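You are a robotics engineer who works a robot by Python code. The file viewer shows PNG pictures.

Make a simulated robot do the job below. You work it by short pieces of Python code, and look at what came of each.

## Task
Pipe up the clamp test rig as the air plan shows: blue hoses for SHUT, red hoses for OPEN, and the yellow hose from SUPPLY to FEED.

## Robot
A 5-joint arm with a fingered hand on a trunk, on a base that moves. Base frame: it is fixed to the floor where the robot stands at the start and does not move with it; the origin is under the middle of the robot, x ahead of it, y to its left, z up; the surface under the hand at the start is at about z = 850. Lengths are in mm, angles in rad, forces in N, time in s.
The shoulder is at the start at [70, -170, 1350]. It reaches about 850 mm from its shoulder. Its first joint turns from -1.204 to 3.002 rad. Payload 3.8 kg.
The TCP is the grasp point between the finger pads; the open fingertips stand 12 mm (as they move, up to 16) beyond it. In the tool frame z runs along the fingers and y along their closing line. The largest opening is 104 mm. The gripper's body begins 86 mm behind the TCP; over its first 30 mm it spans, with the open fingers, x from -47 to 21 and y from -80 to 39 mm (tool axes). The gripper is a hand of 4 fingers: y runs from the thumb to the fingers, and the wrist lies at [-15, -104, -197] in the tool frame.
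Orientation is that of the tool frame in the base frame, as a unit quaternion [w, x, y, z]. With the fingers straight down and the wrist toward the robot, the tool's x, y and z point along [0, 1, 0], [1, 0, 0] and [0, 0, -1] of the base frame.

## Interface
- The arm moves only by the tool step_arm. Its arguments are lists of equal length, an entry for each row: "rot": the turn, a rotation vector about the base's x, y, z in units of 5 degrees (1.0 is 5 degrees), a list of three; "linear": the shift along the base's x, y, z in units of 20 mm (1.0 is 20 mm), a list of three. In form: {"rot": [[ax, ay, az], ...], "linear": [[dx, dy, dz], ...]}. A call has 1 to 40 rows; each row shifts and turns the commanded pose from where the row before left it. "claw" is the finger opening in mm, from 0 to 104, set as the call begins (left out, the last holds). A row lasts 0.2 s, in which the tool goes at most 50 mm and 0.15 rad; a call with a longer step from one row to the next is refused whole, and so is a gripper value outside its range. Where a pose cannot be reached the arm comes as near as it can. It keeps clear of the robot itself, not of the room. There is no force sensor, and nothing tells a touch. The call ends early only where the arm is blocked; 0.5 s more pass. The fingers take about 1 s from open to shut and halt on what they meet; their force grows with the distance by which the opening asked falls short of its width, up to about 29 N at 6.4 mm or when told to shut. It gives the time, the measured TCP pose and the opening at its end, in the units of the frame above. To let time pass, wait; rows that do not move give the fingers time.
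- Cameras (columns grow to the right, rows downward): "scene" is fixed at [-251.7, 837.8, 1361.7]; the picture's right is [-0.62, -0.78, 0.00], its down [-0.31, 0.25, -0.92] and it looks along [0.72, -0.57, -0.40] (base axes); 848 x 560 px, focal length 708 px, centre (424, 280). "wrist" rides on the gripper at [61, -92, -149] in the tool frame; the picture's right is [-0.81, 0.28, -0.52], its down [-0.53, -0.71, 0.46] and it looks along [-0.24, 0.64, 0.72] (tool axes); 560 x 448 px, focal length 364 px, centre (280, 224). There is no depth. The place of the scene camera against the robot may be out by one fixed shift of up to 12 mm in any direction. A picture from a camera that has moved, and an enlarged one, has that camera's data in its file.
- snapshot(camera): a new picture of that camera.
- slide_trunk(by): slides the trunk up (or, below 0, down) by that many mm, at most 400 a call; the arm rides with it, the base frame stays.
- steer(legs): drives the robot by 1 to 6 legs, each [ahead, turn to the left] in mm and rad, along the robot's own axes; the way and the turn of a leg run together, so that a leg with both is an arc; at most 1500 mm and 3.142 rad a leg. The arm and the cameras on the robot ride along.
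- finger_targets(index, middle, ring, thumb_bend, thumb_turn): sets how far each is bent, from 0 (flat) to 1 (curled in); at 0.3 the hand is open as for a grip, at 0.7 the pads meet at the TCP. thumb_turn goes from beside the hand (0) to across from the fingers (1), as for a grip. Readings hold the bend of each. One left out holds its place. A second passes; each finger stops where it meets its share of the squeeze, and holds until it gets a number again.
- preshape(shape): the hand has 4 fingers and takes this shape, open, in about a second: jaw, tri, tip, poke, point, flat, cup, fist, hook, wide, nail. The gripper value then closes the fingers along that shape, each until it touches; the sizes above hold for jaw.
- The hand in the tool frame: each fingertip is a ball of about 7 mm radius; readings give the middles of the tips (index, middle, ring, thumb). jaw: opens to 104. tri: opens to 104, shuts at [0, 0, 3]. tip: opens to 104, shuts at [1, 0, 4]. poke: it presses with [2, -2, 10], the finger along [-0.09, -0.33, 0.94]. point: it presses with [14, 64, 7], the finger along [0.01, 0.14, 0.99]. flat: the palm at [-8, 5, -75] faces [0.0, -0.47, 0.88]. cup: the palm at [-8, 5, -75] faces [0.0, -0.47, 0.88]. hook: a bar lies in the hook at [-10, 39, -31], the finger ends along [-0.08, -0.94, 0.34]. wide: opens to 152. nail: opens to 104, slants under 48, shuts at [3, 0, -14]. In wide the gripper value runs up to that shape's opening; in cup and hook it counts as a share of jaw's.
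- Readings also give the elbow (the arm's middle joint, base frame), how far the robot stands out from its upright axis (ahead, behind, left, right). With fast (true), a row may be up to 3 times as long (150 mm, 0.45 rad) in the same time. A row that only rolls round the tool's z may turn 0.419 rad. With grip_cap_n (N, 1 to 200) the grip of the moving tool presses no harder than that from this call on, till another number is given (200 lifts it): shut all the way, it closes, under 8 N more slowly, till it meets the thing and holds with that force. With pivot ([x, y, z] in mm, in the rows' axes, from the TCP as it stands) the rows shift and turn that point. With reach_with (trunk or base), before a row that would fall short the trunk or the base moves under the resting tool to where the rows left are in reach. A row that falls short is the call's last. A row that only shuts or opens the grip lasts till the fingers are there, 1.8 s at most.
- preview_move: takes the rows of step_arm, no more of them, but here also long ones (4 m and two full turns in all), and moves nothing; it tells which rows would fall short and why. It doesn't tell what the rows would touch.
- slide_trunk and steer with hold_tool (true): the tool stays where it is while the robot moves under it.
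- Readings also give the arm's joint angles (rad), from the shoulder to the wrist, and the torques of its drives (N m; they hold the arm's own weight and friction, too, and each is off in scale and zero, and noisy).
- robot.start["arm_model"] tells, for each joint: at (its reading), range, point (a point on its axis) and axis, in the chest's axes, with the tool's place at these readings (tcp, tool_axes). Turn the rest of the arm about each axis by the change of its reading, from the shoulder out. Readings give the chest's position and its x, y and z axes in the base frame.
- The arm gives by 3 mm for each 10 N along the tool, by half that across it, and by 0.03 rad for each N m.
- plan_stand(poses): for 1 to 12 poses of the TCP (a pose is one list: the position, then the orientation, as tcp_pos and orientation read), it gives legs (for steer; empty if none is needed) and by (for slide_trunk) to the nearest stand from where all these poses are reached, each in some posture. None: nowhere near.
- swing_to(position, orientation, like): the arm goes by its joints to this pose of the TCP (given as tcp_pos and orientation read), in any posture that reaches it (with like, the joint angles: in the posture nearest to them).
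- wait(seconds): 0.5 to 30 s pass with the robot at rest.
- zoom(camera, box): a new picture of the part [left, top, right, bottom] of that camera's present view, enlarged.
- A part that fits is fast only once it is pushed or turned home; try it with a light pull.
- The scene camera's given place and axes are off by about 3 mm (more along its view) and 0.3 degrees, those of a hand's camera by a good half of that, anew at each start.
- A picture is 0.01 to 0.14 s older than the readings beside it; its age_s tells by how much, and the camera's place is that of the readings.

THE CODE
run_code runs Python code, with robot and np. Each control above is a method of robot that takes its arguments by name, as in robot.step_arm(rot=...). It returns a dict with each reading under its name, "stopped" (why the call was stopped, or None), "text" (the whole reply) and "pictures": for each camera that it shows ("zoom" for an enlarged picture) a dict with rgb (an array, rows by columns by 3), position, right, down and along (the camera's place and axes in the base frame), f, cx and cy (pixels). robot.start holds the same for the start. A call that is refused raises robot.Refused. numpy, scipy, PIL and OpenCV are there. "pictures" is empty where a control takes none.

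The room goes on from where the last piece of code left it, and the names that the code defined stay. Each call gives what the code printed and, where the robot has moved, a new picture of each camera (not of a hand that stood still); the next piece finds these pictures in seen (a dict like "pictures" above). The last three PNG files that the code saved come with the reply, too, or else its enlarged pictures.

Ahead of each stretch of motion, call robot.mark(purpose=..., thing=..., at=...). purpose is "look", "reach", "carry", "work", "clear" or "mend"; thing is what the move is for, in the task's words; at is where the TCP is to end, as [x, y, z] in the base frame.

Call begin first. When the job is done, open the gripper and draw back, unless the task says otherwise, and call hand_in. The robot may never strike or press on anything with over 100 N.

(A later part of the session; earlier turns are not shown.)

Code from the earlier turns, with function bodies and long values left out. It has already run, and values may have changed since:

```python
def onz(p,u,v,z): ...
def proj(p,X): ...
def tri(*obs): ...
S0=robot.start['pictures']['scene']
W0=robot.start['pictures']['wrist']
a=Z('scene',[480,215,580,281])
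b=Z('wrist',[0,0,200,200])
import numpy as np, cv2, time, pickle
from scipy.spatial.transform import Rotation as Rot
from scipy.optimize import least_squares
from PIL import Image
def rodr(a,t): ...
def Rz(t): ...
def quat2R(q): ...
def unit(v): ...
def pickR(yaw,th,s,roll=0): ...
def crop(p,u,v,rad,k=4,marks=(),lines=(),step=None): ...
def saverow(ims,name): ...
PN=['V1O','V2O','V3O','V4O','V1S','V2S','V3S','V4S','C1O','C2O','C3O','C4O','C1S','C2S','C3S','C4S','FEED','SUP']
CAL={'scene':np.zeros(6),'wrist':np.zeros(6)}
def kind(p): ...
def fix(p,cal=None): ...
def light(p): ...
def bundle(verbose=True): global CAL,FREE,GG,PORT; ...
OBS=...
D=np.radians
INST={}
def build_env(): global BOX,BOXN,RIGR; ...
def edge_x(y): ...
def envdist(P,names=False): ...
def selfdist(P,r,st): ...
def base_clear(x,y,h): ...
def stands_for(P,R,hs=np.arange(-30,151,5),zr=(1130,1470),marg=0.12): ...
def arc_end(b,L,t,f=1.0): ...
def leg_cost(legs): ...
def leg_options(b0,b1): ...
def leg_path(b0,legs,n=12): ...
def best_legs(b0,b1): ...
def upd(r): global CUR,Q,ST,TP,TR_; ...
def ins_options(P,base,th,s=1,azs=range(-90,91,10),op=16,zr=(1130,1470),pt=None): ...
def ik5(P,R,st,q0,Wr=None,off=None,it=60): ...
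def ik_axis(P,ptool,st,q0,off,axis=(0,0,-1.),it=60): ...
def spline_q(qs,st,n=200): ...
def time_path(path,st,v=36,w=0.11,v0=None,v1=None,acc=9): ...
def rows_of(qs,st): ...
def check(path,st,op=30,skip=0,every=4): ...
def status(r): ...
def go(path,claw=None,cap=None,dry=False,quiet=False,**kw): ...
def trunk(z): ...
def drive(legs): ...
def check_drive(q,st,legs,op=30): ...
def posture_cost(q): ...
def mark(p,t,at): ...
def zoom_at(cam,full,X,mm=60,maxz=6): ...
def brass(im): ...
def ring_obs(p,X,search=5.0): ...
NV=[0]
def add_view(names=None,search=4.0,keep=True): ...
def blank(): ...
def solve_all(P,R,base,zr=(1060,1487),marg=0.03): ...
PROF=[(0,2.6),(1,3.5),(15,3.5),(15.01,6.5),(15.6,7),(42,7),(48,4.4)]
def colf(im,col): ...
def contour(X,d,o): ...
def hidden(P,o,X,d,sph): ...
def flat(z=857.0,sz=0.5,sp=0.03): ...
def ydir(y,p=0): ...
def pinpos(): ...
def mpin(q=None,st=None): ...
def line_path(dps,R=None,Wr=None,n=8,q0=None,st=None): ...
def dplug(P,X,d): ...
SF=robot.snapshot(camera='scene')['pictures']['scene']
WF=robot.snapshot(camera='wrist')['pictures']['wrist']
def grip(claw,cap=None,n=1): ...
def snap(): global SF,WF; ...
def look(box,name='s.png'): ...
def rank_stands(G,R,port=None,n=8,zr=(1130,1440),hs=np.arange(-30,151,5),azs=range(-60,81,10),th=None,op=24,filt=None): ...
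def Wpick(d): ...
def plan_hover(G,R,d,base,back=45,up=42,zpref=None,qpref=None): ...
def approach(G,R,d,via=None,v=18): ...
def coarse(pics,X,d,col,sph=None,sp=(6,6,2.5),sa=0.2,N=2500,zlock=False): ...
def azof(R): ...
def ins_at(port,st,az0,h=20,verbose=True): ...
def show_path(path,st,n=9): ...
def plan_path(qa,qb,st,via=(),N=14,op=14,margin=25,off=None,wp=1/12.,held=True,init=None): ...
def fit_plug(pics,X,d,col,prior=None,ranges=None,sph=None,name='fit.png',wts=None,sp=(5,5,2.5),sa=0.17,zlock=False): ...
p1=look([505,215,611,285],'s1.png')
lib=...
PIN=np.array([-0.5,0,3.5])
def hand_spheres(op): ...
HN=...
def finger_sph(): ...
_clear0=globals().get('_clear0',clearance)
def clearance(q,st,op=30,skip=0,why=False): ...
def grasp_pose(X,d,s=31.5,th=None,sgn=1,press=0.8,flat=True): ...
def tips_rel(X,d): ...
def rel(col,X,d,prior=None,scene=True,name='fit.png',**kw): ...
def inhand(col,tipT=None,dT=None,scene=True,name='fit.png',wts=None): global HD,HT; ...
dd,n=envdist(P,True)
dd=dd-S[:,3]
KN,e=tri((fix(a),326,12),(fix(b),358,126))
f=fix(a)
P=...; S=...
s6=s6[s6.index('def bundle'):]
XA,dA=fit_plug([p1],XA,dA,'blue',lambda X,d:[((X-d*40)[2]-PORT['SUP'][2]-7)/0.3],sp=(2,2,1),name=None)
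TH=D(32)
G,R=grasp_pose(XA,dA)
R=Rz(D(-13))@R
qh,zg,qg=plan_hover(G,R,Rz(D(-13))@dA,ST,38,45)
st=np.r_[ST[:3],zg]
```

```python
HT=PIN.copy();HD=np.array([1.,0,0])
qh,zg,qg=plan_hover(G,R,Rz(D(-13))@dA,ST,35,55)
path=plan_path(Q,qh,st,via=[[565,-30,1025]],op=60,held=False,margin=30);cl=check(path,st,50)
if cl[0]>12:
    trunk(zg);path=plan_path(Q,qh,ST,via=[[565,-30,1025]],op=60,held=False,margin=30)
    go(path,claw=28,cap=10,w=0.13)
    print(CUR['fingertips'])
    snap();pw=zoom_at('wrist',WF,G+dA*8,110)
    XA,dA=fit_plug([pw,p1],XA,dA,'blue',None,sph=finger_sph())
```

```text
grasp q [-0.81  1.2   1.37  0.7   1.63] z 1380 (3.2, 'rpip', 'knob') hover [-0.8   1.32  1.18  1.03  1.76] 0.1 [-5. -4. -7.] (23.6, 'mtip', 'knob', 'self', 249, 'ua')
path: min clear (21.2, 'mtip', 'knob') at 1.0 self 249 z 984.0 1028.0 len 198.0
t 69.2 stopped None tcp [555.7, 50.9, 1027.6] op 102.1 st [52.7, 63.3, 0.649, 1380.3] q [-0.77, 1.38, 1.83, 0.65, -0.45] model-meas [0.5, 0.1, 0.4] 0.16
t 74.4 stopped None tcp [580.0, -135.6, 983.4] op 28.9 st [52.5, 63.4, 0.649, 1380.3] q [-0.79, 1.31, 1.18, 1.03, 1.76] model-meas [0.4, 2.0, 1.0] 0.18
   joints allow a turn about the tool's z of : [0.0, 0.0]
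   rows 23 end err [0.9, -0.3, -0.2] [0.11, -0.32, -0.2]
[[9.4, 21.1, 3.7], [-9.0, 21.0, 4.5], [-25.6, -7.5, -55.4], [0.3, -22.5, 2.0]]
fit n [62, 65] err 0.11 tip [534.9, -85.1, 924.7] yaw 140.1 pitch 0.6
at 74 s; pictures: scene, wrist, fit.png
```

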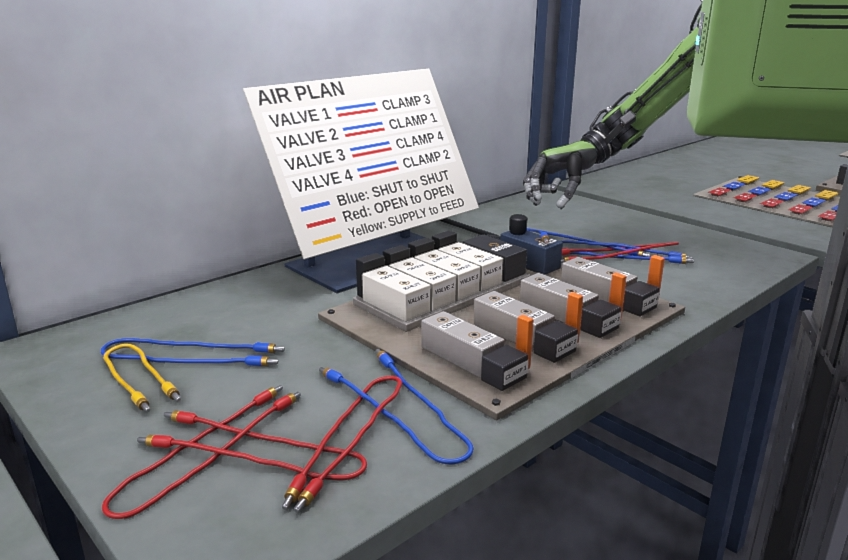

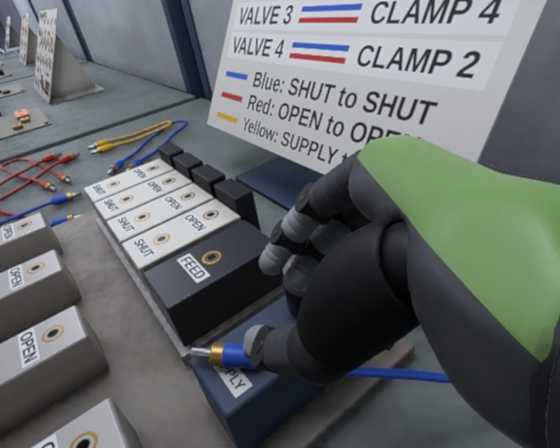

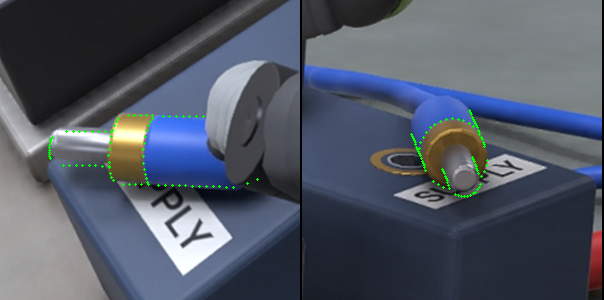

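```python
lib = r'''
VC=np.zeros(6)
def fix(p,cal=None):
    if p.get('fixed') and cal is None: return p
    p=p.get('raw',p);k=kind(p)
    c=(cal or CAL)[k]
    if cal is None and k=='wrist' and np.abs(np.array(p['position'])-VCP).max()<0.05: c=c+VC
    A=np.array([p['right'],p['down'],p['along']],float).T
    u,s,vt=np.linalg.svd(A);A=u@vt
    B=A@Rot.from_rotvec(c[3:6]).as_matrix()
    o=dict(p);o.update(position=np.array(p['position'])+A@c[:3],right=B[:,0],down=B[:,1],along=B[:,2],fixed=True,raw=p)
    return o
VCP=np.zeros(3)
def localize(keep=True,maxn=10):
    """correct the hand's pose by the ports that the hand camera sees"""
    global VC,VCP,TP,TR_
    upd(CUR);VC=np.zeros(6);snap();VCP=np.array(WF['position']);f0=fix(WF);ob=[];NV[0]+=1
    for n in sorted(PN,key=lambda n:np.linalg.norm(PORT[n]-f0['position'])):
        if n in INST or unit(PORT[n]-f0['position'])[2]>-0.2 or len(ob)>=maxn: continue
        p=zoom_at('wrist',WF,PORT[n],40)
        if p is None: continue
        o=ring_obs(p,PORT[n],4.2)
        if o and o[4]<0.15 and abs(o[3]-7.4)<0.5: ob.append((n,light(p),o[0][0],o[0][1],NV[0],0.15 if o[2]>55 else 0.3))
    def res(x):
        r=[]
        for n,p,u,v,_,sg in ob:
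            f=fix(p,{'wrist':CAL['wrist']+x});r+=list((proj(f,PORT[n])-[u,v])*((PORT[n]-f['position'])@f['along'])/f['f']/sg)
        return np.r_[r,x[:3]/1.0,x[3:]/0.002]
    s=least_squares(res,np.zeros(6),x_scale=[1,1,1,.003,.003,.003],loss='soft_l1',f_scale=2);VC=s.x
    f1=fix(WF);A0=np.array([f0['right'],f0['down'],f0['along']]).T;A1=np.array([f1['right'],f1['down'],f1['along']]).T
    M=A1@A0.T;t=f1['position']+M@(TP-f0['position']);print('loc',[o[0] for o in ob],'shift',(t-TP).round(1).tolist(),'cost',round(s.cost,1));TP=t;TR_=M@TR_
    if keep and len(ob)>=3: OBS.extend(ob)
    blank()
'''
open('lib24.py','w').write(lib); exec(lib)
localize()
XA,dA=fit_plug([pw,p1],XA,dA,'blue',None,sph=finger_sph(),name=None)
G,R=grasp_pose(XA,dA);R=Rz(D(-14))@R;print(G)
```

```text
loc ['C4O', 'FEED', 'C3O', 'V4S', 'V4O', 'V3S', 'V3O', 'C2O', 'V2S', 'V2O'] shift [-0.2, 0.0, -0.2] cost 0.4
fit n [64, 66] err 0.11 tip [534.7, -85.0, 924.8] yaw 139.9 pitch 1.2
[ 558.86 -105.31  925.75]
at 74 s; pictures: n.png
```

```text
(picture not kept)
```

```python
dp=G-pinpos();dg=Rz(D(-14))@dA
approach(G+[0,0,0.5],R,dg,via=[dp+[0,0,24]+np.array([-2,-2,0])])
XA,dA=rel('blue',XA,dA)
```

```text
approach end 0.0 roll/pitch/yaw err [-0.   2.2 -0.8]
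path: min clear (-0.6, 'rpip', 'knob') at 0.96 self 242 z 931.0 984.0 len 71.0
t 76.7 stopped None tcp [557.3, -104.0, 929.9] op 28.9 st [49.1, 64.1, 0.649, 1379.7] q [-0.83, 1.23, 1.39, 0.68, 1.6] model-meas [-0.8, 0.2, 0.3] 0.14
   joints allow a turn about the tool's z of : [0.0, 0.0]
   rows 9 end err [-2.1, 2.9, 0.6] [-0.09, -0.27, 0.41]
fit n [47, 59] err 0.07 tip [534.5, -84.3, 925.6] yaw 139.2 pitch 2.9
tips s/side/up {'i': [24.4, 22.0, 11.6], 'm': [39.2, 19.6, 2.3], 't': [22.5, -20.1, 0.9]} axis in tool [ 0.85 -0.2   0.49]
at 77 s; pictures: scene, wrist, fit.png
```

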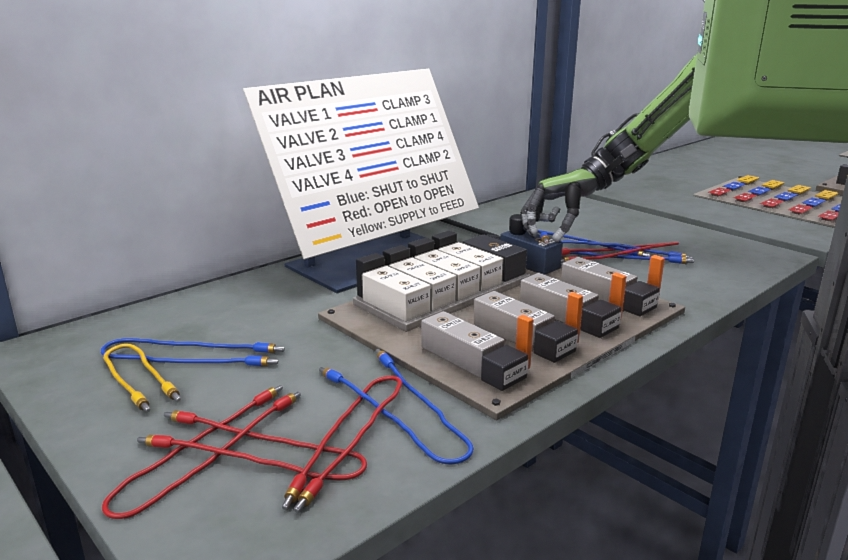

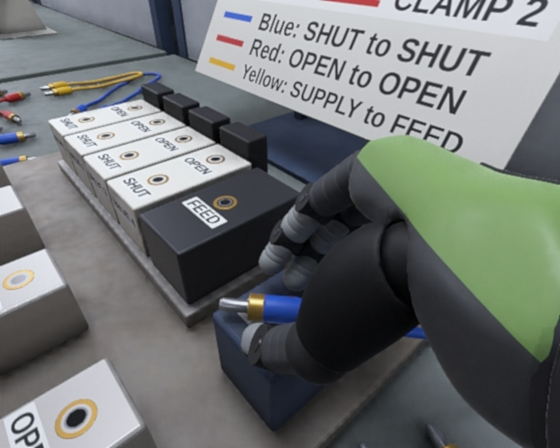

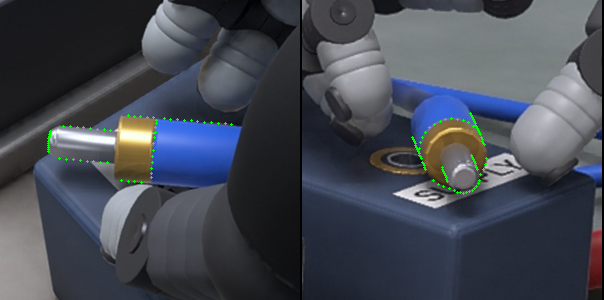

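```python
dgh=unit([dg[0],dg[1],0])
go(line_path([-dgh*3.8+[0,0,-2.0]],n=1),quiet=True)
print(tips_rel(XA,dA))
grip(0,cap=10)
print(CUR['fingertips'],CUR['bend'])
X,d=inhand('blue',PIN+unit([0.87,-0.03,0.49])*31,[0.87,-0.03,0.49])
```

```text
{'i': [24.6, 21.7, 11.4], 'm': [38.8, 19.7, 1.6], 't': [23.0, -19.1, -0.1]}
grip 18.2 [9.5, 13.1, 4.0] [3.0, -16.7, 3.1] tcp [559.3, -106.3, 930.9] None
[[9.5, 13.1, 4.0], [-8.1, 13.4, 4.1], [-25.6, -7.5, -55.4], [3.0, -16.7, 3.1]] [0.64, 0.66, 0.95, 0.62, 1.0]
fit n [26, 43] err 0.14 tip [534.8, -87.4, 930.2] yaw 143.3 pitch 10.2
in hand: tip [24.8, -8.6, 16.3] theta 21.3 side -14.7 op 18.2 tips s/y/out {'i': [23.6, 16.2, -5.9], 'm': [39.5, 12.4, 0.6], 't': [22.2, -14.2, -4.3]}
at 78 s; pictures: scene, wrist, fit.png
```

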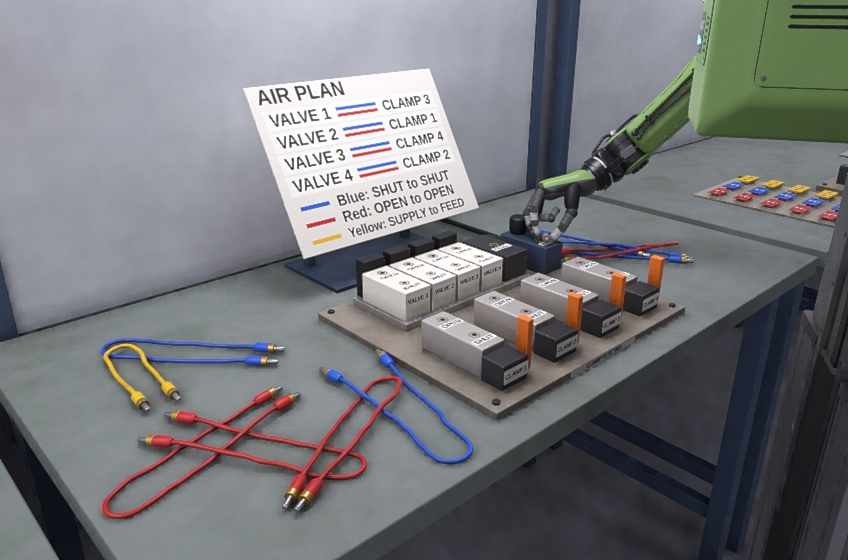

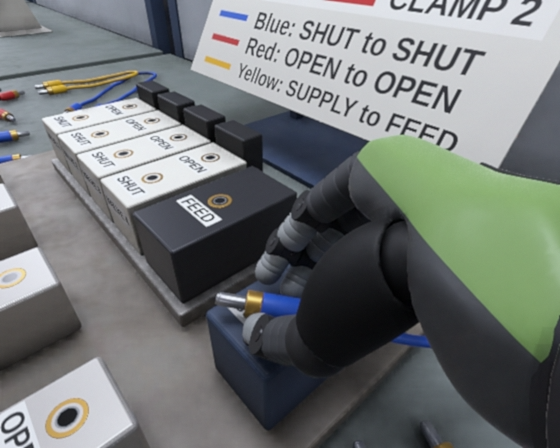

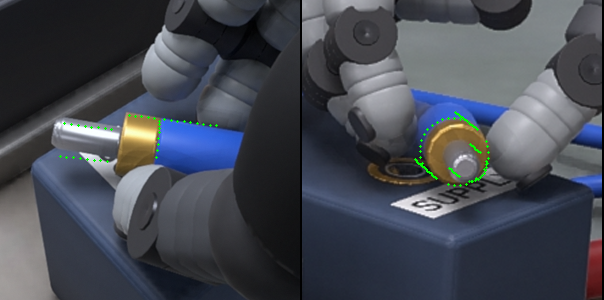

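```python
upd(robot.step_arm(rot=[[0,0,0]]*5,linear=[[0,0,0.075]]*2+[[0,0,0]]*3))
print(CUR['opening'],CUR['fingertips'],CUR['bend'],TP)
X,d=inhand('blue')
```

```text
12.5 [[8.3, 6.5, 4.3], [-8.5, 9.8, 2.9], [-24.6, -6.7, -57.6], [2.3, -14.4, 2.4]] [0.7, 0.69, 0.97, 0.63, 1.0] [ 559.  -105.9  929. ]
fit n [29, 41] err 0.04 tip [539.4, -84.7, 926.6] yaw 130.2 pitch 5.3
in hand: tip [22.5, -3.8, 17.9] theta 29.1 side -3.1 op 12.5 tips s/y/out {'i': [19.6, 9.2, -5.0], 'm': [35.1, 11.7, 2.0], 't': [24.6, -12.0, -3.7]}
at 79 s; pictures: scene, wrist, fit.png
```

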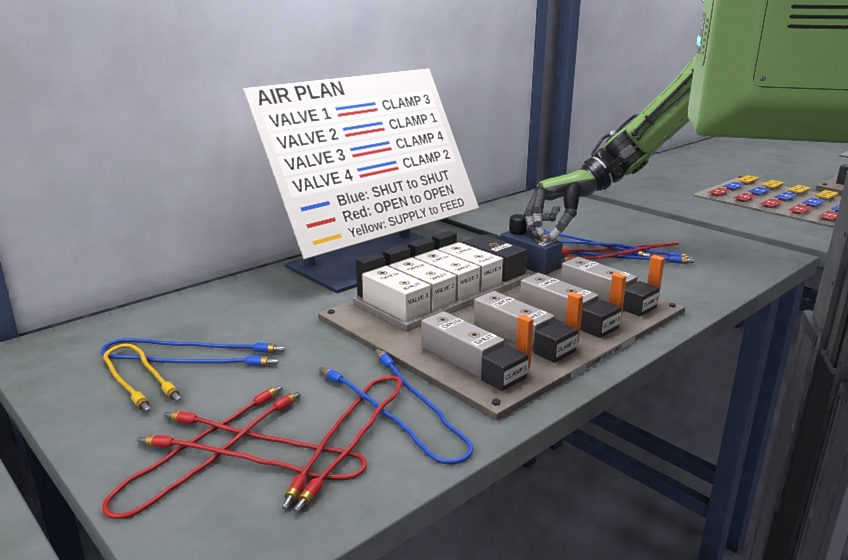

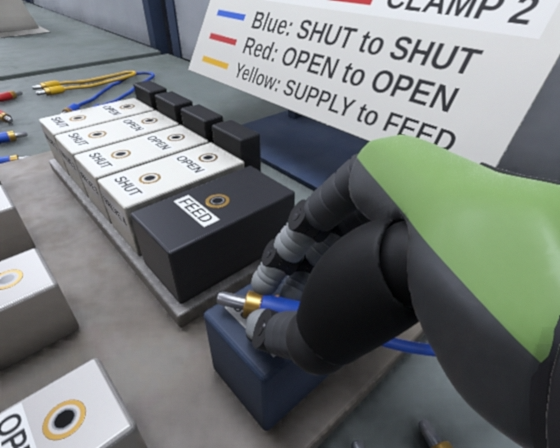

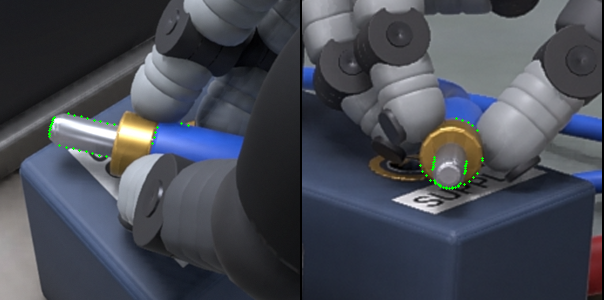

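```python
grip(22)
XA,dA=rel('blue',X,d)
```

```text
grip 22.0 [9.3, 17.0, 3.0] [2.0, -16.9, 2.4] tcp [556.5, -108.0, 930.0] None
fit n [26, 59] err 0.1 tip [537.2, -88.4, 931.0] yaw 133.9 pitch 9.7
tips s/side/up {'i': [19.4, 17.7, 8.2], 'm': [35.7, 14.2, -0.4], 't': [22.8, -15.6, -1.0]} axis in tool [ 0.91 -0.1   0.4 ]
at 81 s; pictures: scene, wrist, fit.png
```

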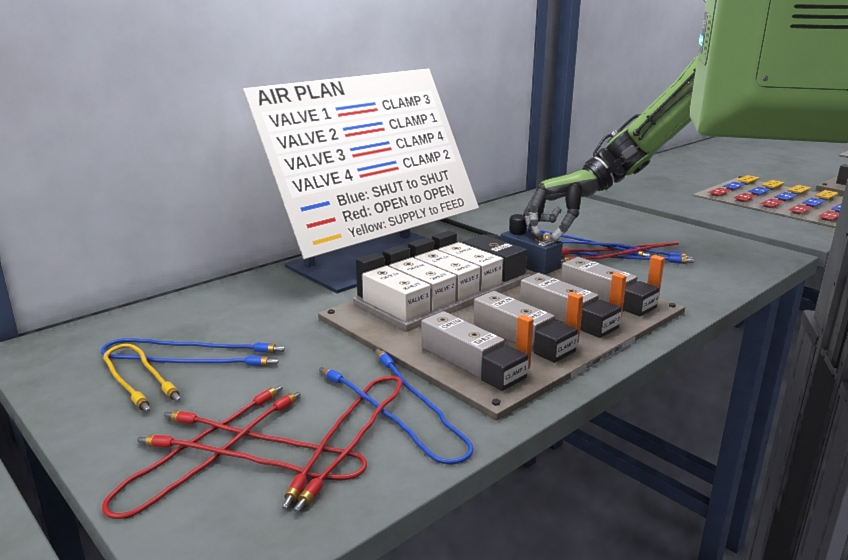

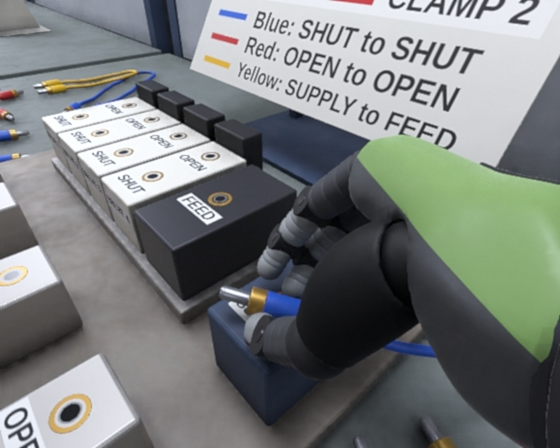

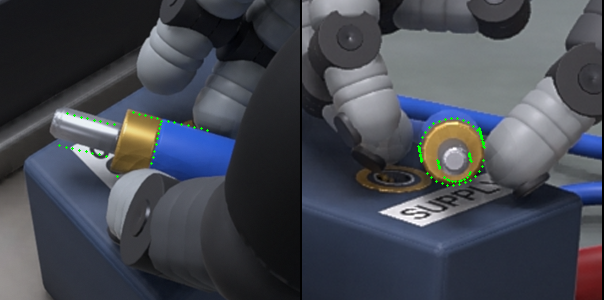

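```python
dh=unit([dA[0],dA[1],0]);v=-dh*7.3+[0,0,-0.5]
upd(robot.step_arm(rot=[[0,0,0]]*3,linear=[[0,0,0],(v/40).tolist(),(v/40).tolist()],claw=27));print(CUR['stopped'],CUR['fingertips'])
localize()
XA,dA=rel('blue',XA,dA)
```

```text
None [[8.9, 15.5, 3.3], [-7.5, 15.3, 2.0], [-24.6, -6.8, -58.2], [1.0, -14.7, 1.2]]
loc ['C4O', 'FEED', 'C3O', 'V4S', 'V4O', 'V3S', 'V3O', 'V2S', 'V2O', 'V1S'] shift [0.1, -0.2, 0.7] cost 0.9
fit n [18, 42] err 0.16 tip [538.9, -94.5, 933.3] yaw 138.8 pitch 12.0
tips s/side/up {'i': [20.6, 20.9, 9.1], 'm': [36.2, 19.2, 4.2], 't': [23.7, -9.2, 1.1]} axis in tool [ 0.93 -0.16  0.34]
at 83 s; pictures: scene, wrist, n.png, fit.png
```

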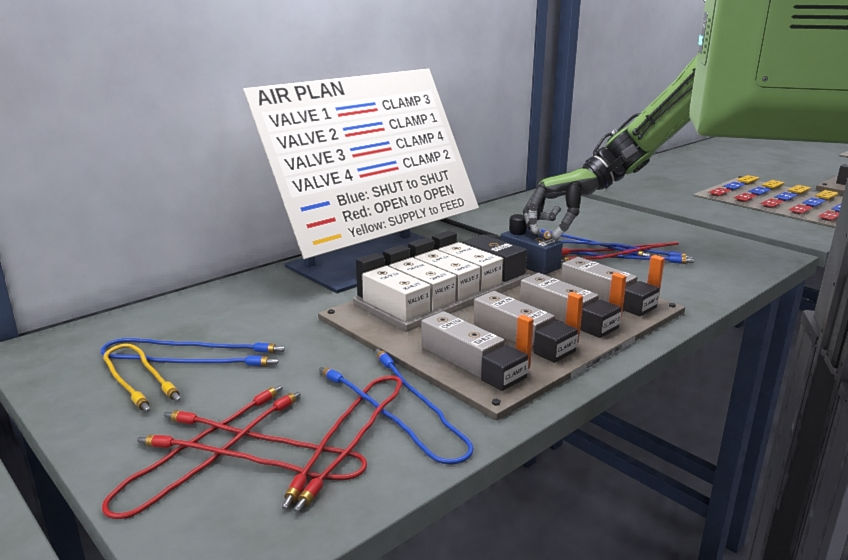

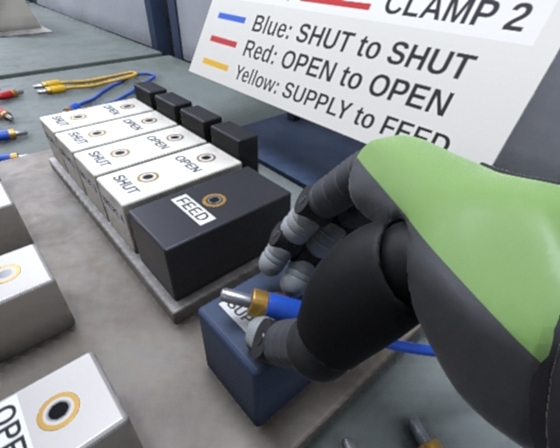

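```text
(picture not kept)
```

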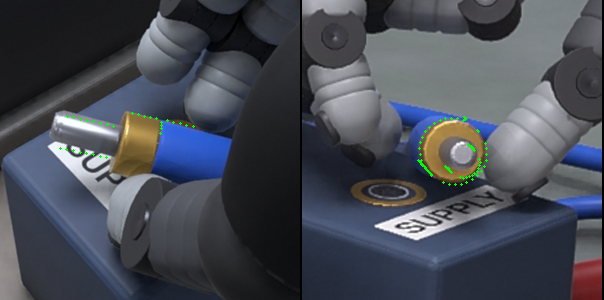

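```python
grip(0,cap=12)
r=upd(robot.wait(seconds=0.5));print(r['opening'],r['fingertips'],r['bend'])
X,d=inhand('blue',PIN+unit([0.9,-0.05,0.42])*27,[0.9,-0.05,0.42])
```

```text
grip 9.2 [9.1, 11.3, 4.6] [1.6, -16.3, 4.1] tcp [563.5, -113.4, 930.1] None
8.1 [[8.6, 7.5, 3.8], [-7.6, 7.7, 2.8], [-24.9, -7.2, -56.0], [1.9, -16.6, 2.8]] [0.68, 0.69, 0.96, 0.65, 1.0]
fit n [34, 30] err 0.11 tip [543.9, -92.0, 932.2] yaw 127.7 pitch 11.3
in hand: tip [25.2, -4.2, 14.2] theta 23.2 side 0.3 op 8.1 tips s/y/out {'i': [19.3, 11.8, -3.0], 'm': [34.5, 12.1, 2.4], 't': [25.9, -12.3, -1.3]}
at 84 s; pictures: scene, wrist, fit.png
```

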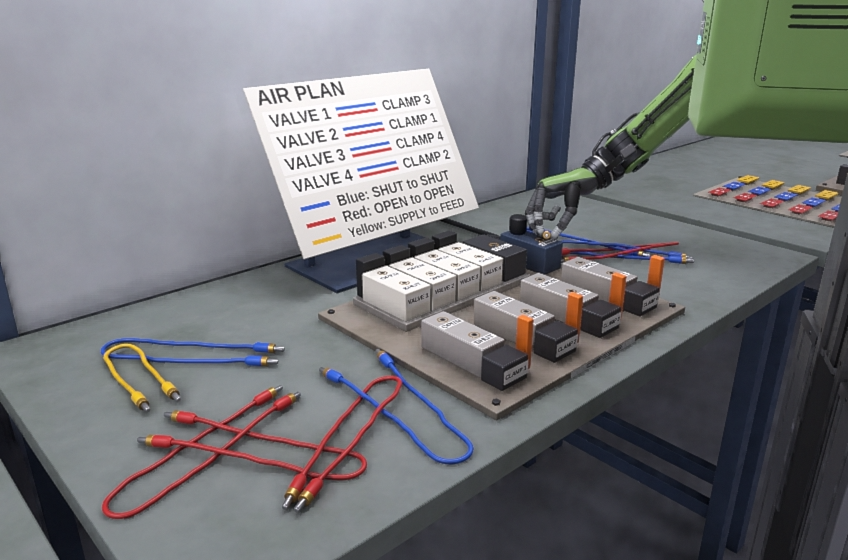

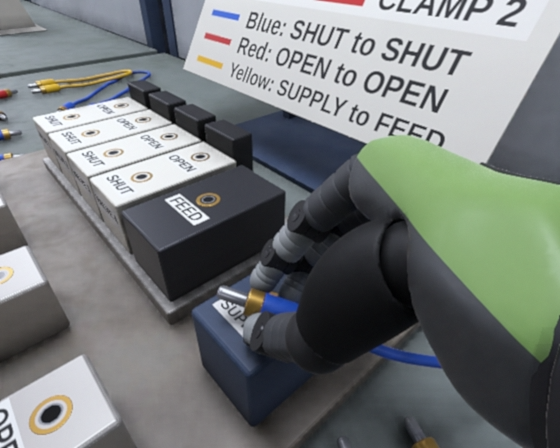

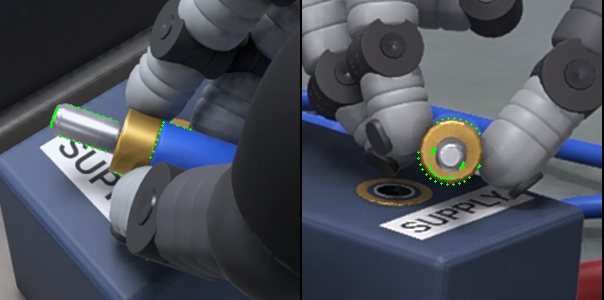

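```python
for z in (1320,1350,1380): ins_at('V4S',np.r_[ST[:3],z],45,22)
blank()
```

```text
z 1320 az 53 -> 33 [-0.76  1.39  1.84  0.65 -0.47] seat 0.0 0.0 (1.4, 'idip', 'V4', 'self', 228, 'ua')
 z 1350 az 37 -> 16 [-0.74  1.17  1.94  0.35 -0.52] seat 0.0 0.0 (1.4, 'idip', 'V4', 'self', 178, 'ua')
 z 1380 az 19 -> 9 [-0.67  0.84  2.02  0.03 -0.66] seat 0.0 0.0 (1.4, 'idip', 'V4', 'self', 143, 'ua')
at 84 s; pictures: n.png
```

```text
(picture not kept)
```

```python
qi=ins_at('V4S',np.r_[ST[:3],1345],45,22)[0]
print(clearance(qi,np.r_[ST[:3],1345-33],14,2,True))
path=plan_path(Q,qi,ST,via=[[556,-108,960],[550,-50,1000]]);show_path(path,ST);cl=check(path,ST,14,2)
mark('carry','blue hose',PORT['V4S']+[0,0,15])
go(path[:85],v=20,w=0.1)
X,d=inhand('blue')
```

```text
z 1345 az 40 -> 18 [-0.75  1.21  1.92  0.4  -0.51] seat 0.0 0.0 (1.4, 'idip', 'V4', 'self', 186, 'ua')
(5.4, 'idip', 'V4', 'self', 241, 'ua')
  tip [543.0, -92.0, 931.0] yaw 128 pitch 11 az 112 (0.0, 'mtip', 'SUPb')
  tip [533.0, -100.0, 948.0] yaw 145 pitch 3 az 113 (20.3, 'ttip', 'SUPb')
  tip [528.0, -99.0, 961.0] yaw 160 pitch -7 az 107 (37.4, 'ttip', 'SUPb')
  tip [526.0, -85.0, 973.0] yaw 171 pitch -19 az 96 (54.1, 'ttip', 'SUPb')
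  tip [528.0, -61.0, 981.0] yaw 179 pitch -32 az 83 (62.1, 'ttip', 'knob')
  tip [533.0, -35.0, 981.0] yaw -178 pitch -46 az 71 (65.0, 'ttip', 'FEEDb')
  tip [541.0, -5.0, 978.0] yaw -180 pitch -61 az 61 (67.4, 'ttip', 'FEEDb')
  tip [550.0, 28.0, 976.0] yaw 175 pitch -76 az 51 (67.7, 'itip', 'V4')
  tip [559.0, 57.0, 981.0] yaw -107 pitch -90 az 40 (68.7, 'itip', 'V4')
path: min clear (2.9, 'mpip', 'knob') at 0.0 self 241 z 929.0 1009.0 len 219.0
t 88.6 stopped None tcp [552.6, -77.1, 993.3] op 7.4 st [51.9, 62.9, 0.649, 1380.0] q [-0.86, 1.44, 1.4, 1.08, 0.71] model-meas [-0.2, -0.0, -0.1] 0.11
   joints allow a turn about the tool's z of : [0.0, 0.0]
   rows 22 end err [0.6, -0.9, -1.4] [-0.25, 0.32, -0.09]
fit n [23, 52] err 0.04 tip [528.5, -75.3, 978.4] yaw 172.8 pitch -14.9
in hand: tip [24.6, -2.3, 14.0] theta 17.1 side 6.7 op 7.4 tips s/y/out {'i': [17.0, 11.9, -5.1], 'm': [34.3, 14.4, -0.6], 't': [25.8, -10.4, -4.1]}
at 91 s; pictures: scene, wrist, fit.png
```

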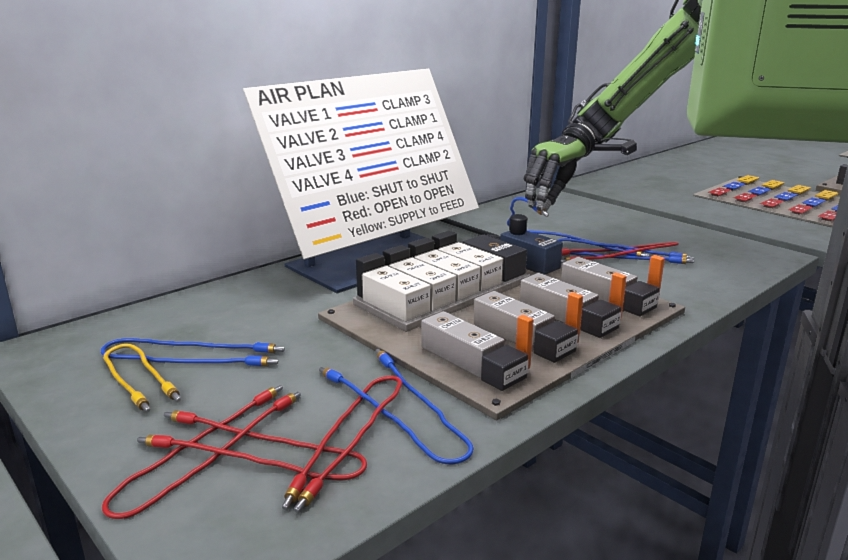

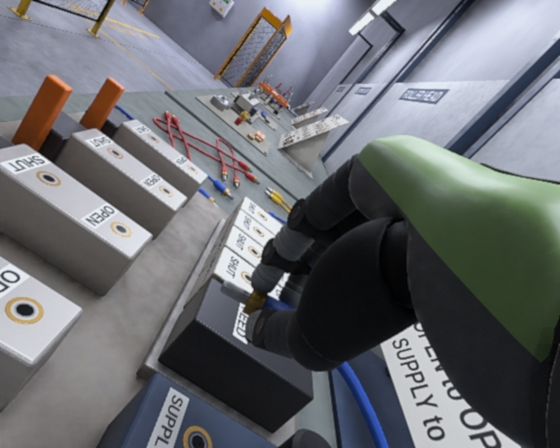

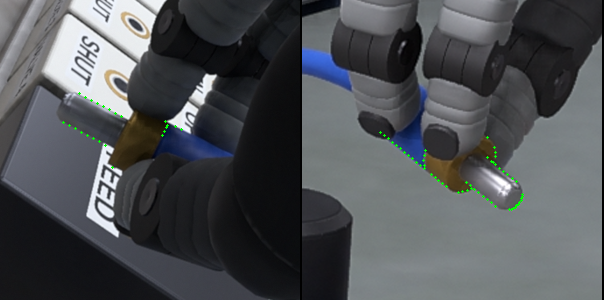

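```python
print(CUR['fingertips'],CUR['bend'])
snap();ps=zoom_at('scene',SF,TP,60);pw=zoom_at('wrist',WF,TP+TR_@HT*0.4,60)
g=lambda im,k:(255*(im/255.)**k).astype(np.uint8)
Image.fromarray(g(ps['rgb'],0.7)).save('s.png');Image.fromarray(g(pw['rgb'],0.5)).save('w.png')
p=look([480,160,700,290],'s2.png')
```

```text
[[8.6, 7.5, 3.8], [-9.4, 8.0, 3.0], [-25.0, -5.6, -65.6], [2.5, -15.6, 2.9]] [0.69, 0.7, 1.0, 0.65, 1.0]
at 94 s; pictures: s.png, w.png, s2.png
```

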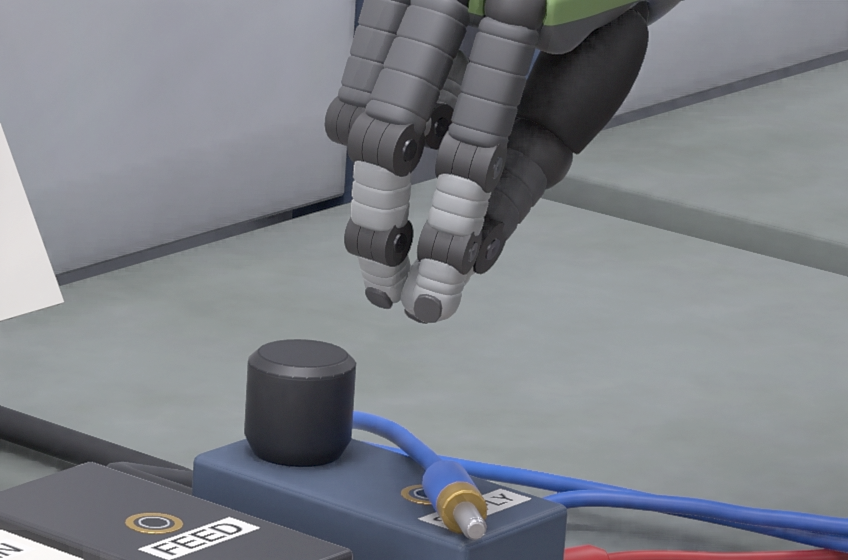

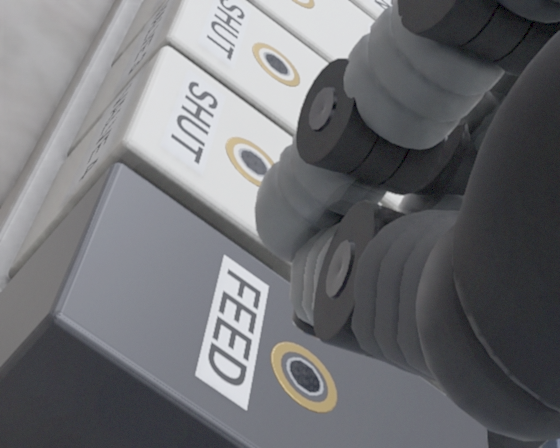

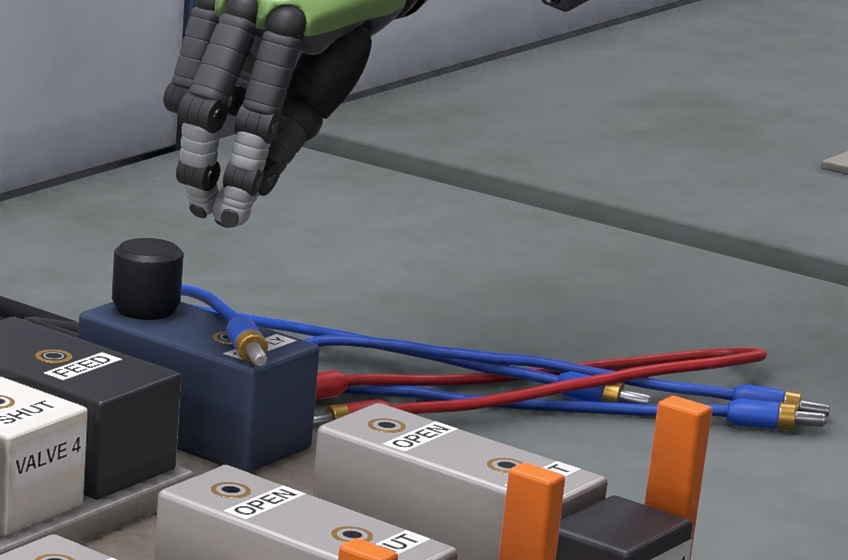

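```python
lib = r'''
PS=np.array([a for a,b in PROF]);PRD=np.array([b for a,b in PROF])
def feats(p,X,col):
    f=fix(p);k=f['f']/((X-f['position'])@f['along']);sg=max(0.11*k,0.8)
    im=cv2.GaussianBlur(p['rgb'].astype(np.float32),(0,0),sg);R_,G,B=im[...,0],im[...,1],im[...,2];s=R_+G+B+12
    if col=='blue': c=np.clip((B-np.maximum(R_,G*0.95))/s*4,0,1)
    elif col=='red': c=np.clip((R_-1.5*G)/s*4,0,1)
    else: c=np.clip((np.minimum(R_,1.3*G)-B)/s*2.2,0,1)
    b=np.clip((np.minimum(R_-B,2.2*(G-B))-2.5*np.maximum(0,G-R_))/s*3,0,1)
    return f,im,c,b,np.log(im+14)
def remapv(A,uv): return cv2.remap(A,(uv[...,0]-.5).astype(np.float32),(uv[...,1]-.5).astype(np.float32),cv2.INTER_LINEAR,borderMode=cv2.BORDER_REPLICATE)
def cont_arr(X,d,o):
    C=contour(X,d,o);return np.array([c[0] for c in C],float),np.array([c[1] for c in C],float),np.array([c[2] for c in C]),np.array([c[3] for c in C]),np.array([c[4] for c in C])
def hid_arr(P,o,X,d,sph):
    L=np.linalg.norm(o-P,axis=1);U=(o-P)/L[:,None];t=np.arange(1.0,45,1.2)
    Y=P[:,None]+U[:,None]*t[None,:,None]-X;s=-Y@d;r=np.linalg.norm(Y+s[...,None]*d,axis=2)
    h=(r<np.interp(s,PS,PRD,left=-1,right=-1)-0.3).any(1)
    if sph is not None:
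        c,rad=sph;V=c[None]-P[:,None];k=np.clip((V*U[:,None]).sum(2),0,(L-45)[:,None])
        h|=(np.linalg.norm(V-U[:,None]*k[...,None],axis=2)<rad[None]+0.3).any(1)
    return h
def rapid(F,X,d,col,prior,ranges,sph,zmin=None):
    X=np.array(X,float);d=unit(d)
    for rg in ranges:
        M=[];ts=np.arange(-rg,rg+.01,0.1);dl=0.25 if rg<1.5 else 0.5
        for f,im,c,b,lg in F:
            o=f['position'];s,r,u,n,kd=cont_arr(X,d,o);P=X-d*s[:,None]+r[:,None]*u;k=f['f']/((X-o)@f['along']);H,W=c.shape
            side=np.isin(kd,['t','b','c']);tan=np.where(side[:,None],d,np.cross(d,u));uv=proj(f,P);tv=proj(f,P+tan*.5)-uv;tl=np.linalg.norm(tv,axis=1)
            nv=np.c_[tv[:,1],-tv[:,0]]/np.maximum(tl,1e-6)[:,None];nv*=np.sign((nv*(proj(f,P+n*.5)-uv)).sum(1)+1e-9)[:,None]
            ok=~hid_arr(P,o,X,d,sph)&(tl>0.08*k)&(uv[:,0]>3)&(uv[:,0]<W-3)&(uv[:,1]>3)&(uv[:,1]<H-3)
            if zmin is not None: ok&=P[:,2]>zmin+0.8
            A0=uv[:,None]+nv[:,None]*((ts-dl)*k)[None,:,None];A1=uv[:,None]+nv[:,None]*((ts+dl)*k)[None,:,None]
            gc=remapv(c,A0)-remapv(c,A1);gb=remapv(b,A0)-remapv(b,A1);gl=np.linalg.norm(remapv(lg,A0)-remapv(lg,A1),axis=2)*0.4
            isc=(kd=='c')|((kd=='m')&(col!='yellow'));isb=(kd=='b')|(kd=='f')
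            v=np.where(isc[:,None],gc,np.where(isb[:,None],gb,gl));thr=np.where(isc,0.12,np.where(isb,0.1,0.06))
            if rg>2.2: ok&=kd!='t'
            if rg>3.2: ok&=kd!='e'
            i=np.argmax(v*np.exp(-0.5*(ts/rg/1.1)**2),1);vi=v[np.arange(len(i)),i];ok&=(vi>thr)&(i>0)&(i<len(ts)-1)
            w=np.clip(v-0.6*vi[:,None],0,None)*(np.abs(ts[None]-ts[i][:,None])<0.45);t=(w*ts).sum(1)/np.maximum(w.sum(1),1e-9)
            wt=np.where(kd=='t',0.75,np.where(np.isin(kd,['e','f']),0.6,1.0))
            M.append((f,s[ok],r[ok],u[ok],nv[ok],(uv+nv*(t*k)[:,None])[ok],k,wt[ok]))
        e1=unit(np.cross(d,[0.3,0.5,0.81]));e2=np.cross(d,e1);C0=X-d*20
        def un(x): dd=unit(d+e1*x[3]/20+e2*x[4]/20);return C0+x[:3]+dd*20,dd
        def res(x):
            XX,dd=un(x)
            return np.concatenate([((proj(f,XX-dd*s[:,None]+r[:,None]*(u-(u@dd)[:,None]*dd))-t)*nv).sum(1)/k*w/0.25 for f,s,r,u,nv,t,k,w in M]+[x/8,np.array(prior(XX,dd),float) if prior else np.zeros(0)])
        ne=sum(len(m[1]) for m in M);x=np.zeros(5);r0=res(x);J=np.array([(res(e*1e-3)-r0)/1e-3 for e in np.eye(5)]).T;sc=max(rg*1.3,0.8)
        for it in range(8):
            e=r0+J@x;w=np.ones(len(e));w[:ne]=1/(1+(e[:ne]/(sc*(2 if it<2 else 1)))**2)
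            x=-np.linalg.solve(J.T@(J*w[:,None]),J.T@(w*r0))
        er=(r0+J@x)[:ne]*0.25;X,d=un(x)
    cnt=[int((np.abs(a)<0.22).sum()) for a in np.split(er,np.cumsum([len(m[1]) for m in M])[:-1])]
    return X,d,cnt,float(np.median(np.abs(er))) if ne else 9
def draw_fit(F,X,d,sph,extra=()):
    ims=[]
    for f,im,c,b,lg in F:
        o=f['position'];k=f['f']/((X-o)@f['along']);uv=proj(f,X-d*17);rad=35*k;kk=150/rad
        a=crop(f,uv[0],uv[1],rad,kk);m=np.percentile(a,60);a=(255*(a/255.)**(0.6 if m<90 else 1)).astype(np.uint8)
        s,r,u,n,kd=cont_arr(X,d,o);P=X-d*s[:,None]+r[:,None]*u
        for q in proj(f,P[~hid_arr(P,o,X,d,sph)]): cv2.circle(a,tuple(int(round(t)) for t in (q-uv+rad)*kk-0.5),1,(0,255,0),-1)
        for E in extra:
            for q in proj(f,E): cv2.circle(a,tuple(int(round(t)) for t in (q-uv+rad)*kk-0.5),1,(255,0,255),-1)
        ims.append(a)
    return ims
def fit_plug(pics,X,d,col,prior=None,ranges=None,sph=None,name='fit.png',wts=None,sp=(5,5,2.5),sa=0.17,starts=(),nr=10,zmin=None,extra=(),quiet=False):
    global FITN
    X=np.array(X,float);d=unit(d);F=[feats(p,X,col) for p in pics];rng=np.random.default_rng(2);S=[(X,d)]+list(starts)
    for i in range(nr):
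        dd=unit(d+rng.normal(size=3)*sa*0.8);S.append((X-d*24+rng.normal(size=3)*np.array(sp)*0.8+dd*24,dd))
    def sc(o): return sum(np.sqrt(o[2]))-(0.08*np.sum(np.square(prior(o[0],o[1])))/10 if prior else 0)
    out=sorted([rapid(F,a,b,col,prior,(4.5,3,2,1.2),sph,zmin) for a,b in S],key=sc,reverse=True)[:3]
    X,d,n,er=max([rapid(F,o[0],o[1],col,prior,(2,1.2,0.8,0.6),sph,zmin) for o in out],key=sc);FITN=n
    if name: saverow(draw_fit(F,X,d,sph,extra),name)
    if not quiet: print('fit n',n,'err',round(er,2),'tip',X.round(1).tolist(),'yaw',round(np.degrees(np.arctan2(d[1],d[0])),1),'pitch',round(np.degrees(np.arcsin(d[2])),1))
    return X,d
'''
open('lib25.py','w').write(lib); exec(lib)
snap();p1=zoom_at('scene',SF,[550,-100,925],90)
f=fix(p);X=onz(f,263,358,924);d=X-onz(f,235,322,926)
t0=time.time();XA,dA=fit_plug([p1],X,d,'blue',lambda X,d:[((X-d*22)[2]-PORT['SUP'][2]-7.2)/0.2]);print(time.time()-t0)
```

```text
fit n [56] err 0.08 tip [524.2, -75.3, 924.1] yaw 144.5 pitch 1.3
0.3734102249145508
at 94 s; pictures: fit.png
```

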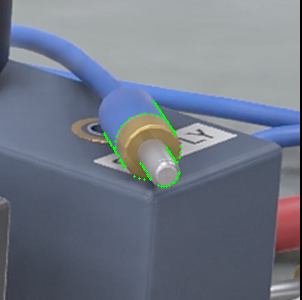

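```python
lib = r'''
PIN=np.array([0.3,0,3.5])
def hand_spheres(op):
    h=op/2+7
    S=[[0.5,h,3.9,7],[0.2,-h,3,7.6],[0.3,0,-5,0.1],[3,h*0.8+9,-13,9],[6,h*0.45+25,-35,10],[9,33,-58,10],[12,28,-80,12],
       [0,-h*0.85-8,-21,10],[2,-h*0.5-25,-45,13],[4,-h*0.3-30,-65,17],[4,-40,-88,19],
       [-10,11,-31,8.5],[-11,35,-37,10],[-26,8,-38,8.5],[-30,33,-42,10],[-25,-6,-55,7.5],[-33,28,-80,14],
       [-30,0,-92,17],[-28,-30,-108,20],[2,0,-97,17],[0,-28,-112,21],[-15,-62,-140,39],[-15,-82,-168,42],[-15,-104,-197,48],[64,-99,-157,21],[45,-100,-165,12]]
    return np.array(S,float)
def finger_sph():
    T=np.array(CUR['fingertips']);op=T[0,1]-T[3,1]-14;S=hand_spheres(op);S[0,:3]=T[0];S[1,:3]=T[3]
    S=np.vstack([S[:24],(S[0]+S[3])/2,(S[1]+S[7])/2,(S[3]+S[4])/2,(S[7]+S[8])/2])
    return S[:,:3]@TR_.T+TP,S[:,3]
def grasp_pose(X,d,s=30,th=None,sgn=1,up=0.3):
    th=TH if th is None else th
    R=pickR(np.arctan2(d[1],d[0]),th+np.arcsin(d[2]),sgn)
    return X-d*s+[0,0,up],R
def tips_rel(X,d):
    T=np.array(CUR['fingertips'])@TR_.T+TP;side=unit(np.cross(d,[0,0,1.]));upv=np.cross(side,d)
    return {n:[round(float(a),1) for a in ((X-t)@d,(t-X)@side,(t-X)@upv)] for n,t in (('i',T[0]),('t',T[3]))}
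def inhand(col,tipT=None,dT=None,scene=True,name='fit.png',pics=None,extra=(),zmin=None):
    """fit the held plug with as few calls as can be; keeps HT (tip) and HD (axis) in the tool frame"""
    global HT,HD,LASTP
    tipT=HT if tipT is None else np.array(tipT,float);dT=HD if dT is None else unit(dT)
    X=TP+TR_@tipT;d=TR_@dT;c=X-d*12
    if pics is None: pics=[zoom_at('wrist',wcam(),c,85)]+([zoom_at('scene',S0,c,90)] if scene else []);pics=[p for p in pics if p is not None]
    LASTP=pics
    T=np.array(CUR['fingertips']);mid=TP+TR_@((T[0]+T[3])/2);yv=TR_[:,1]
    def prior(X,d):
        v=mid-X;v=v-(v@d)*d;return list(v/2.5)+[(v@yv)/1.0,(d@yv)/0.15]
    X,d=fit_plug(pics,X,d,col,prior,None,finger_sph(),name,sp=(2.5,2.5,2.5),sa=0.13,extra=extra,zmin=zmin)
    HT=TR_.T@(X-TP);HD=TR_.T@d;sd=unit(np.array([0,1.,0])-HD*HD[1]);nn=np.cross(HD,sd)*np.sign(HD[0])
    print('t',CUR['t'],'in hand: tip',HT.round(1).tolist(),'theta',round(np.degrees(np.arctan2(HD[2],abs(HD[0]))),1),'side',round(np.degrees(np.arcsin(HD[1])),1),'op',CUR['opening'],'tips s/y/deep',{n:[round(float(a),1) for a in ((HT-t)@HD,(t-HT)@sd,(t-HT)@nn)] for n,t in (('i',T[0]),('t',T[3]))})
    return X,d
_R0=quat2R(robot.start['orientation']);_P0=np.array(robot.start['tcp_pos'])
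def wcam():
    """the hand camera's place as the readings give it, with no picture"""
    R=quat2R(CUR['orientation'])@_R0.T;P=np.array(CUR['tcp_pos'])
    return dict(position=P+R@(W0['position']-_P0),right=R@W0['right'],down=R@W0['down'],along=R@W0['along'],f=W0['f'],cx=280.,cy=224.)
'''
open('lib26.py','w').write(lib); exec(lib)
def knobd(G,R,op=26):
    S=hand_spheres(op);P=(S[:,:3]-PIN)@R.T+G
    dk=np.hypot(np.maximum(np.hypot(*(P[:,:2]-KN[:2]).T)-17.3,0),np.maximum(P[:,2]-KN[2],0))-S[:,3]
    return [(HN[i],round(dk[i],1)) for i in np.argsort(dk)[:3]]
TH=D(40)
for dy in (0,-8,-15,-22):
    G,R=grasp_pose(XA,dA);R=Rz(D(dy))@R;print(dy,knobd(G,R),[(q.round(2),round(z)) for q,z in solve_all(G-R@PIN,R,ST)])
blank()
```

```text
0 [('rpip', np.float64(-10.0)), ('mpip', np.float64(-4.2)), ('rmcp', np.float64(3.2))] [(array([-0.96,  1.57,  1.38,  0.95,  1.77]), 1311)]
-8 [('rpip', np.float64(-10.0)), ('mpip', np.float64(-7.4)), ('ipip', np.float64(7.7))] [(array([-0.94,  1.48,  1.41,  0.83,  1.8 ]), 1330)]
-15 [('rpip', np.float64(-8.2)), ('mpip', np.float64(-7.6)), ('ipip', np.float64(5.4))] [(array([-0.91,  1.4 ,  1.43,  0.73,  1.82]), 1348)]
-22 [('mpip', np.float64(-5.4)), ('rpip', np.float64(-0.7)), ('ipip', np.float64(4.3))] [(array([-0.89,  1.32,  1.45,  0.63,  1.84]), 1366)]
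at 94 s; pictures: n.png
```

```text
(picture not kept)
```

```python
for th in (36,42):
  for dy in (15,20,25,30,-30):
    G,R=grasp_pose(XA,dA,29,D(th));R=Rz(D(dy))@R;print(th,dy,knobd(G,R,24),[(q.round(2),round(z)) for q,z in solve_all(G-R@PIN,R,ST)])
blank()
```

```text
36 15 [('rpip', np.float64(-7.8)), ('rdip', np.float64(-1.5)), ('rtip', np.float64(5.7))] [(array([-1.02,  1.73,  1.36,  1.05,  1.63]), 1295)]
36 20 [('rpip', np.float64(-2.6)), ('rdip', np.float64(-2.5)), ('rtip', np.float64(2.0))] [(array([-1.04,  1.78,  1.34,  1.11,  1.6 ]), 1286)]
36 25 [('rdip', np.float64(-2.5)), ('rtip', np.float64(-0.5)), ('rpip', np.float64(2.8))] [(array([-1.06,  1.83,  1.32,  1.16,  1.56]), 1278)]
36 30 [('rdip', np.float64(-1.4)), ('rtip', np.float64(-1.2)), ('rpip', np.float64(8.1))] [(array([-1.08,  1.89,  1.3 ,  1.21,  1.51]), 1271)]
36 -30 [('mpip', np.float64(-0.4)), ('ipip', np.float64(6.9)), ('rpip', np.float64(7.3))] [(array([-0.87,  1.22,  1.52,  0.42,  1.8 ]), 1396)]
42 15 [('rpip', np.float64(-8.9)), ('rdip', np.float64(-2.8)), ('rmcp', np.float64(-0.9))] [(array([-1.  ,  1.74,  1.31,  1.18,  1.72]), 1267)]
42 20 [('rdip', np.float64(-4.0)), ('rpip', np.float64(-3.6)), ('rtip', np.float64(-1.8))] [(array([-1.02,  1.79,  1.29,  1.24,  1.69]), 1257)]
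42 25 [('rtip', np.float64(-6.4)), ('rdip', np.float64(-4.0)), ('rmcp', np.float64(0.2))] [(array([-1.04,  1.85,  1.27,  1.3 ,  1.65]), 1248)]
42 30 [('rtip', np.float64(-7.1)), ('rdip', np.float64(-2.9)), ('rmcp', np.float64(2.8))] [(array([-1.06,  1.9 ,  1.25,  1.35,  1.6 ]), 1240)]
42 -30 [('mpip', np.float64(-0.2)), ('ipip', np.float64(4.7)), ('rpip', np.float64(8.2))] [(array([-0.85,  1.21,  1.46,  0.56,  1.86]), 1383)]
at 94 s; pictures: n.png
```

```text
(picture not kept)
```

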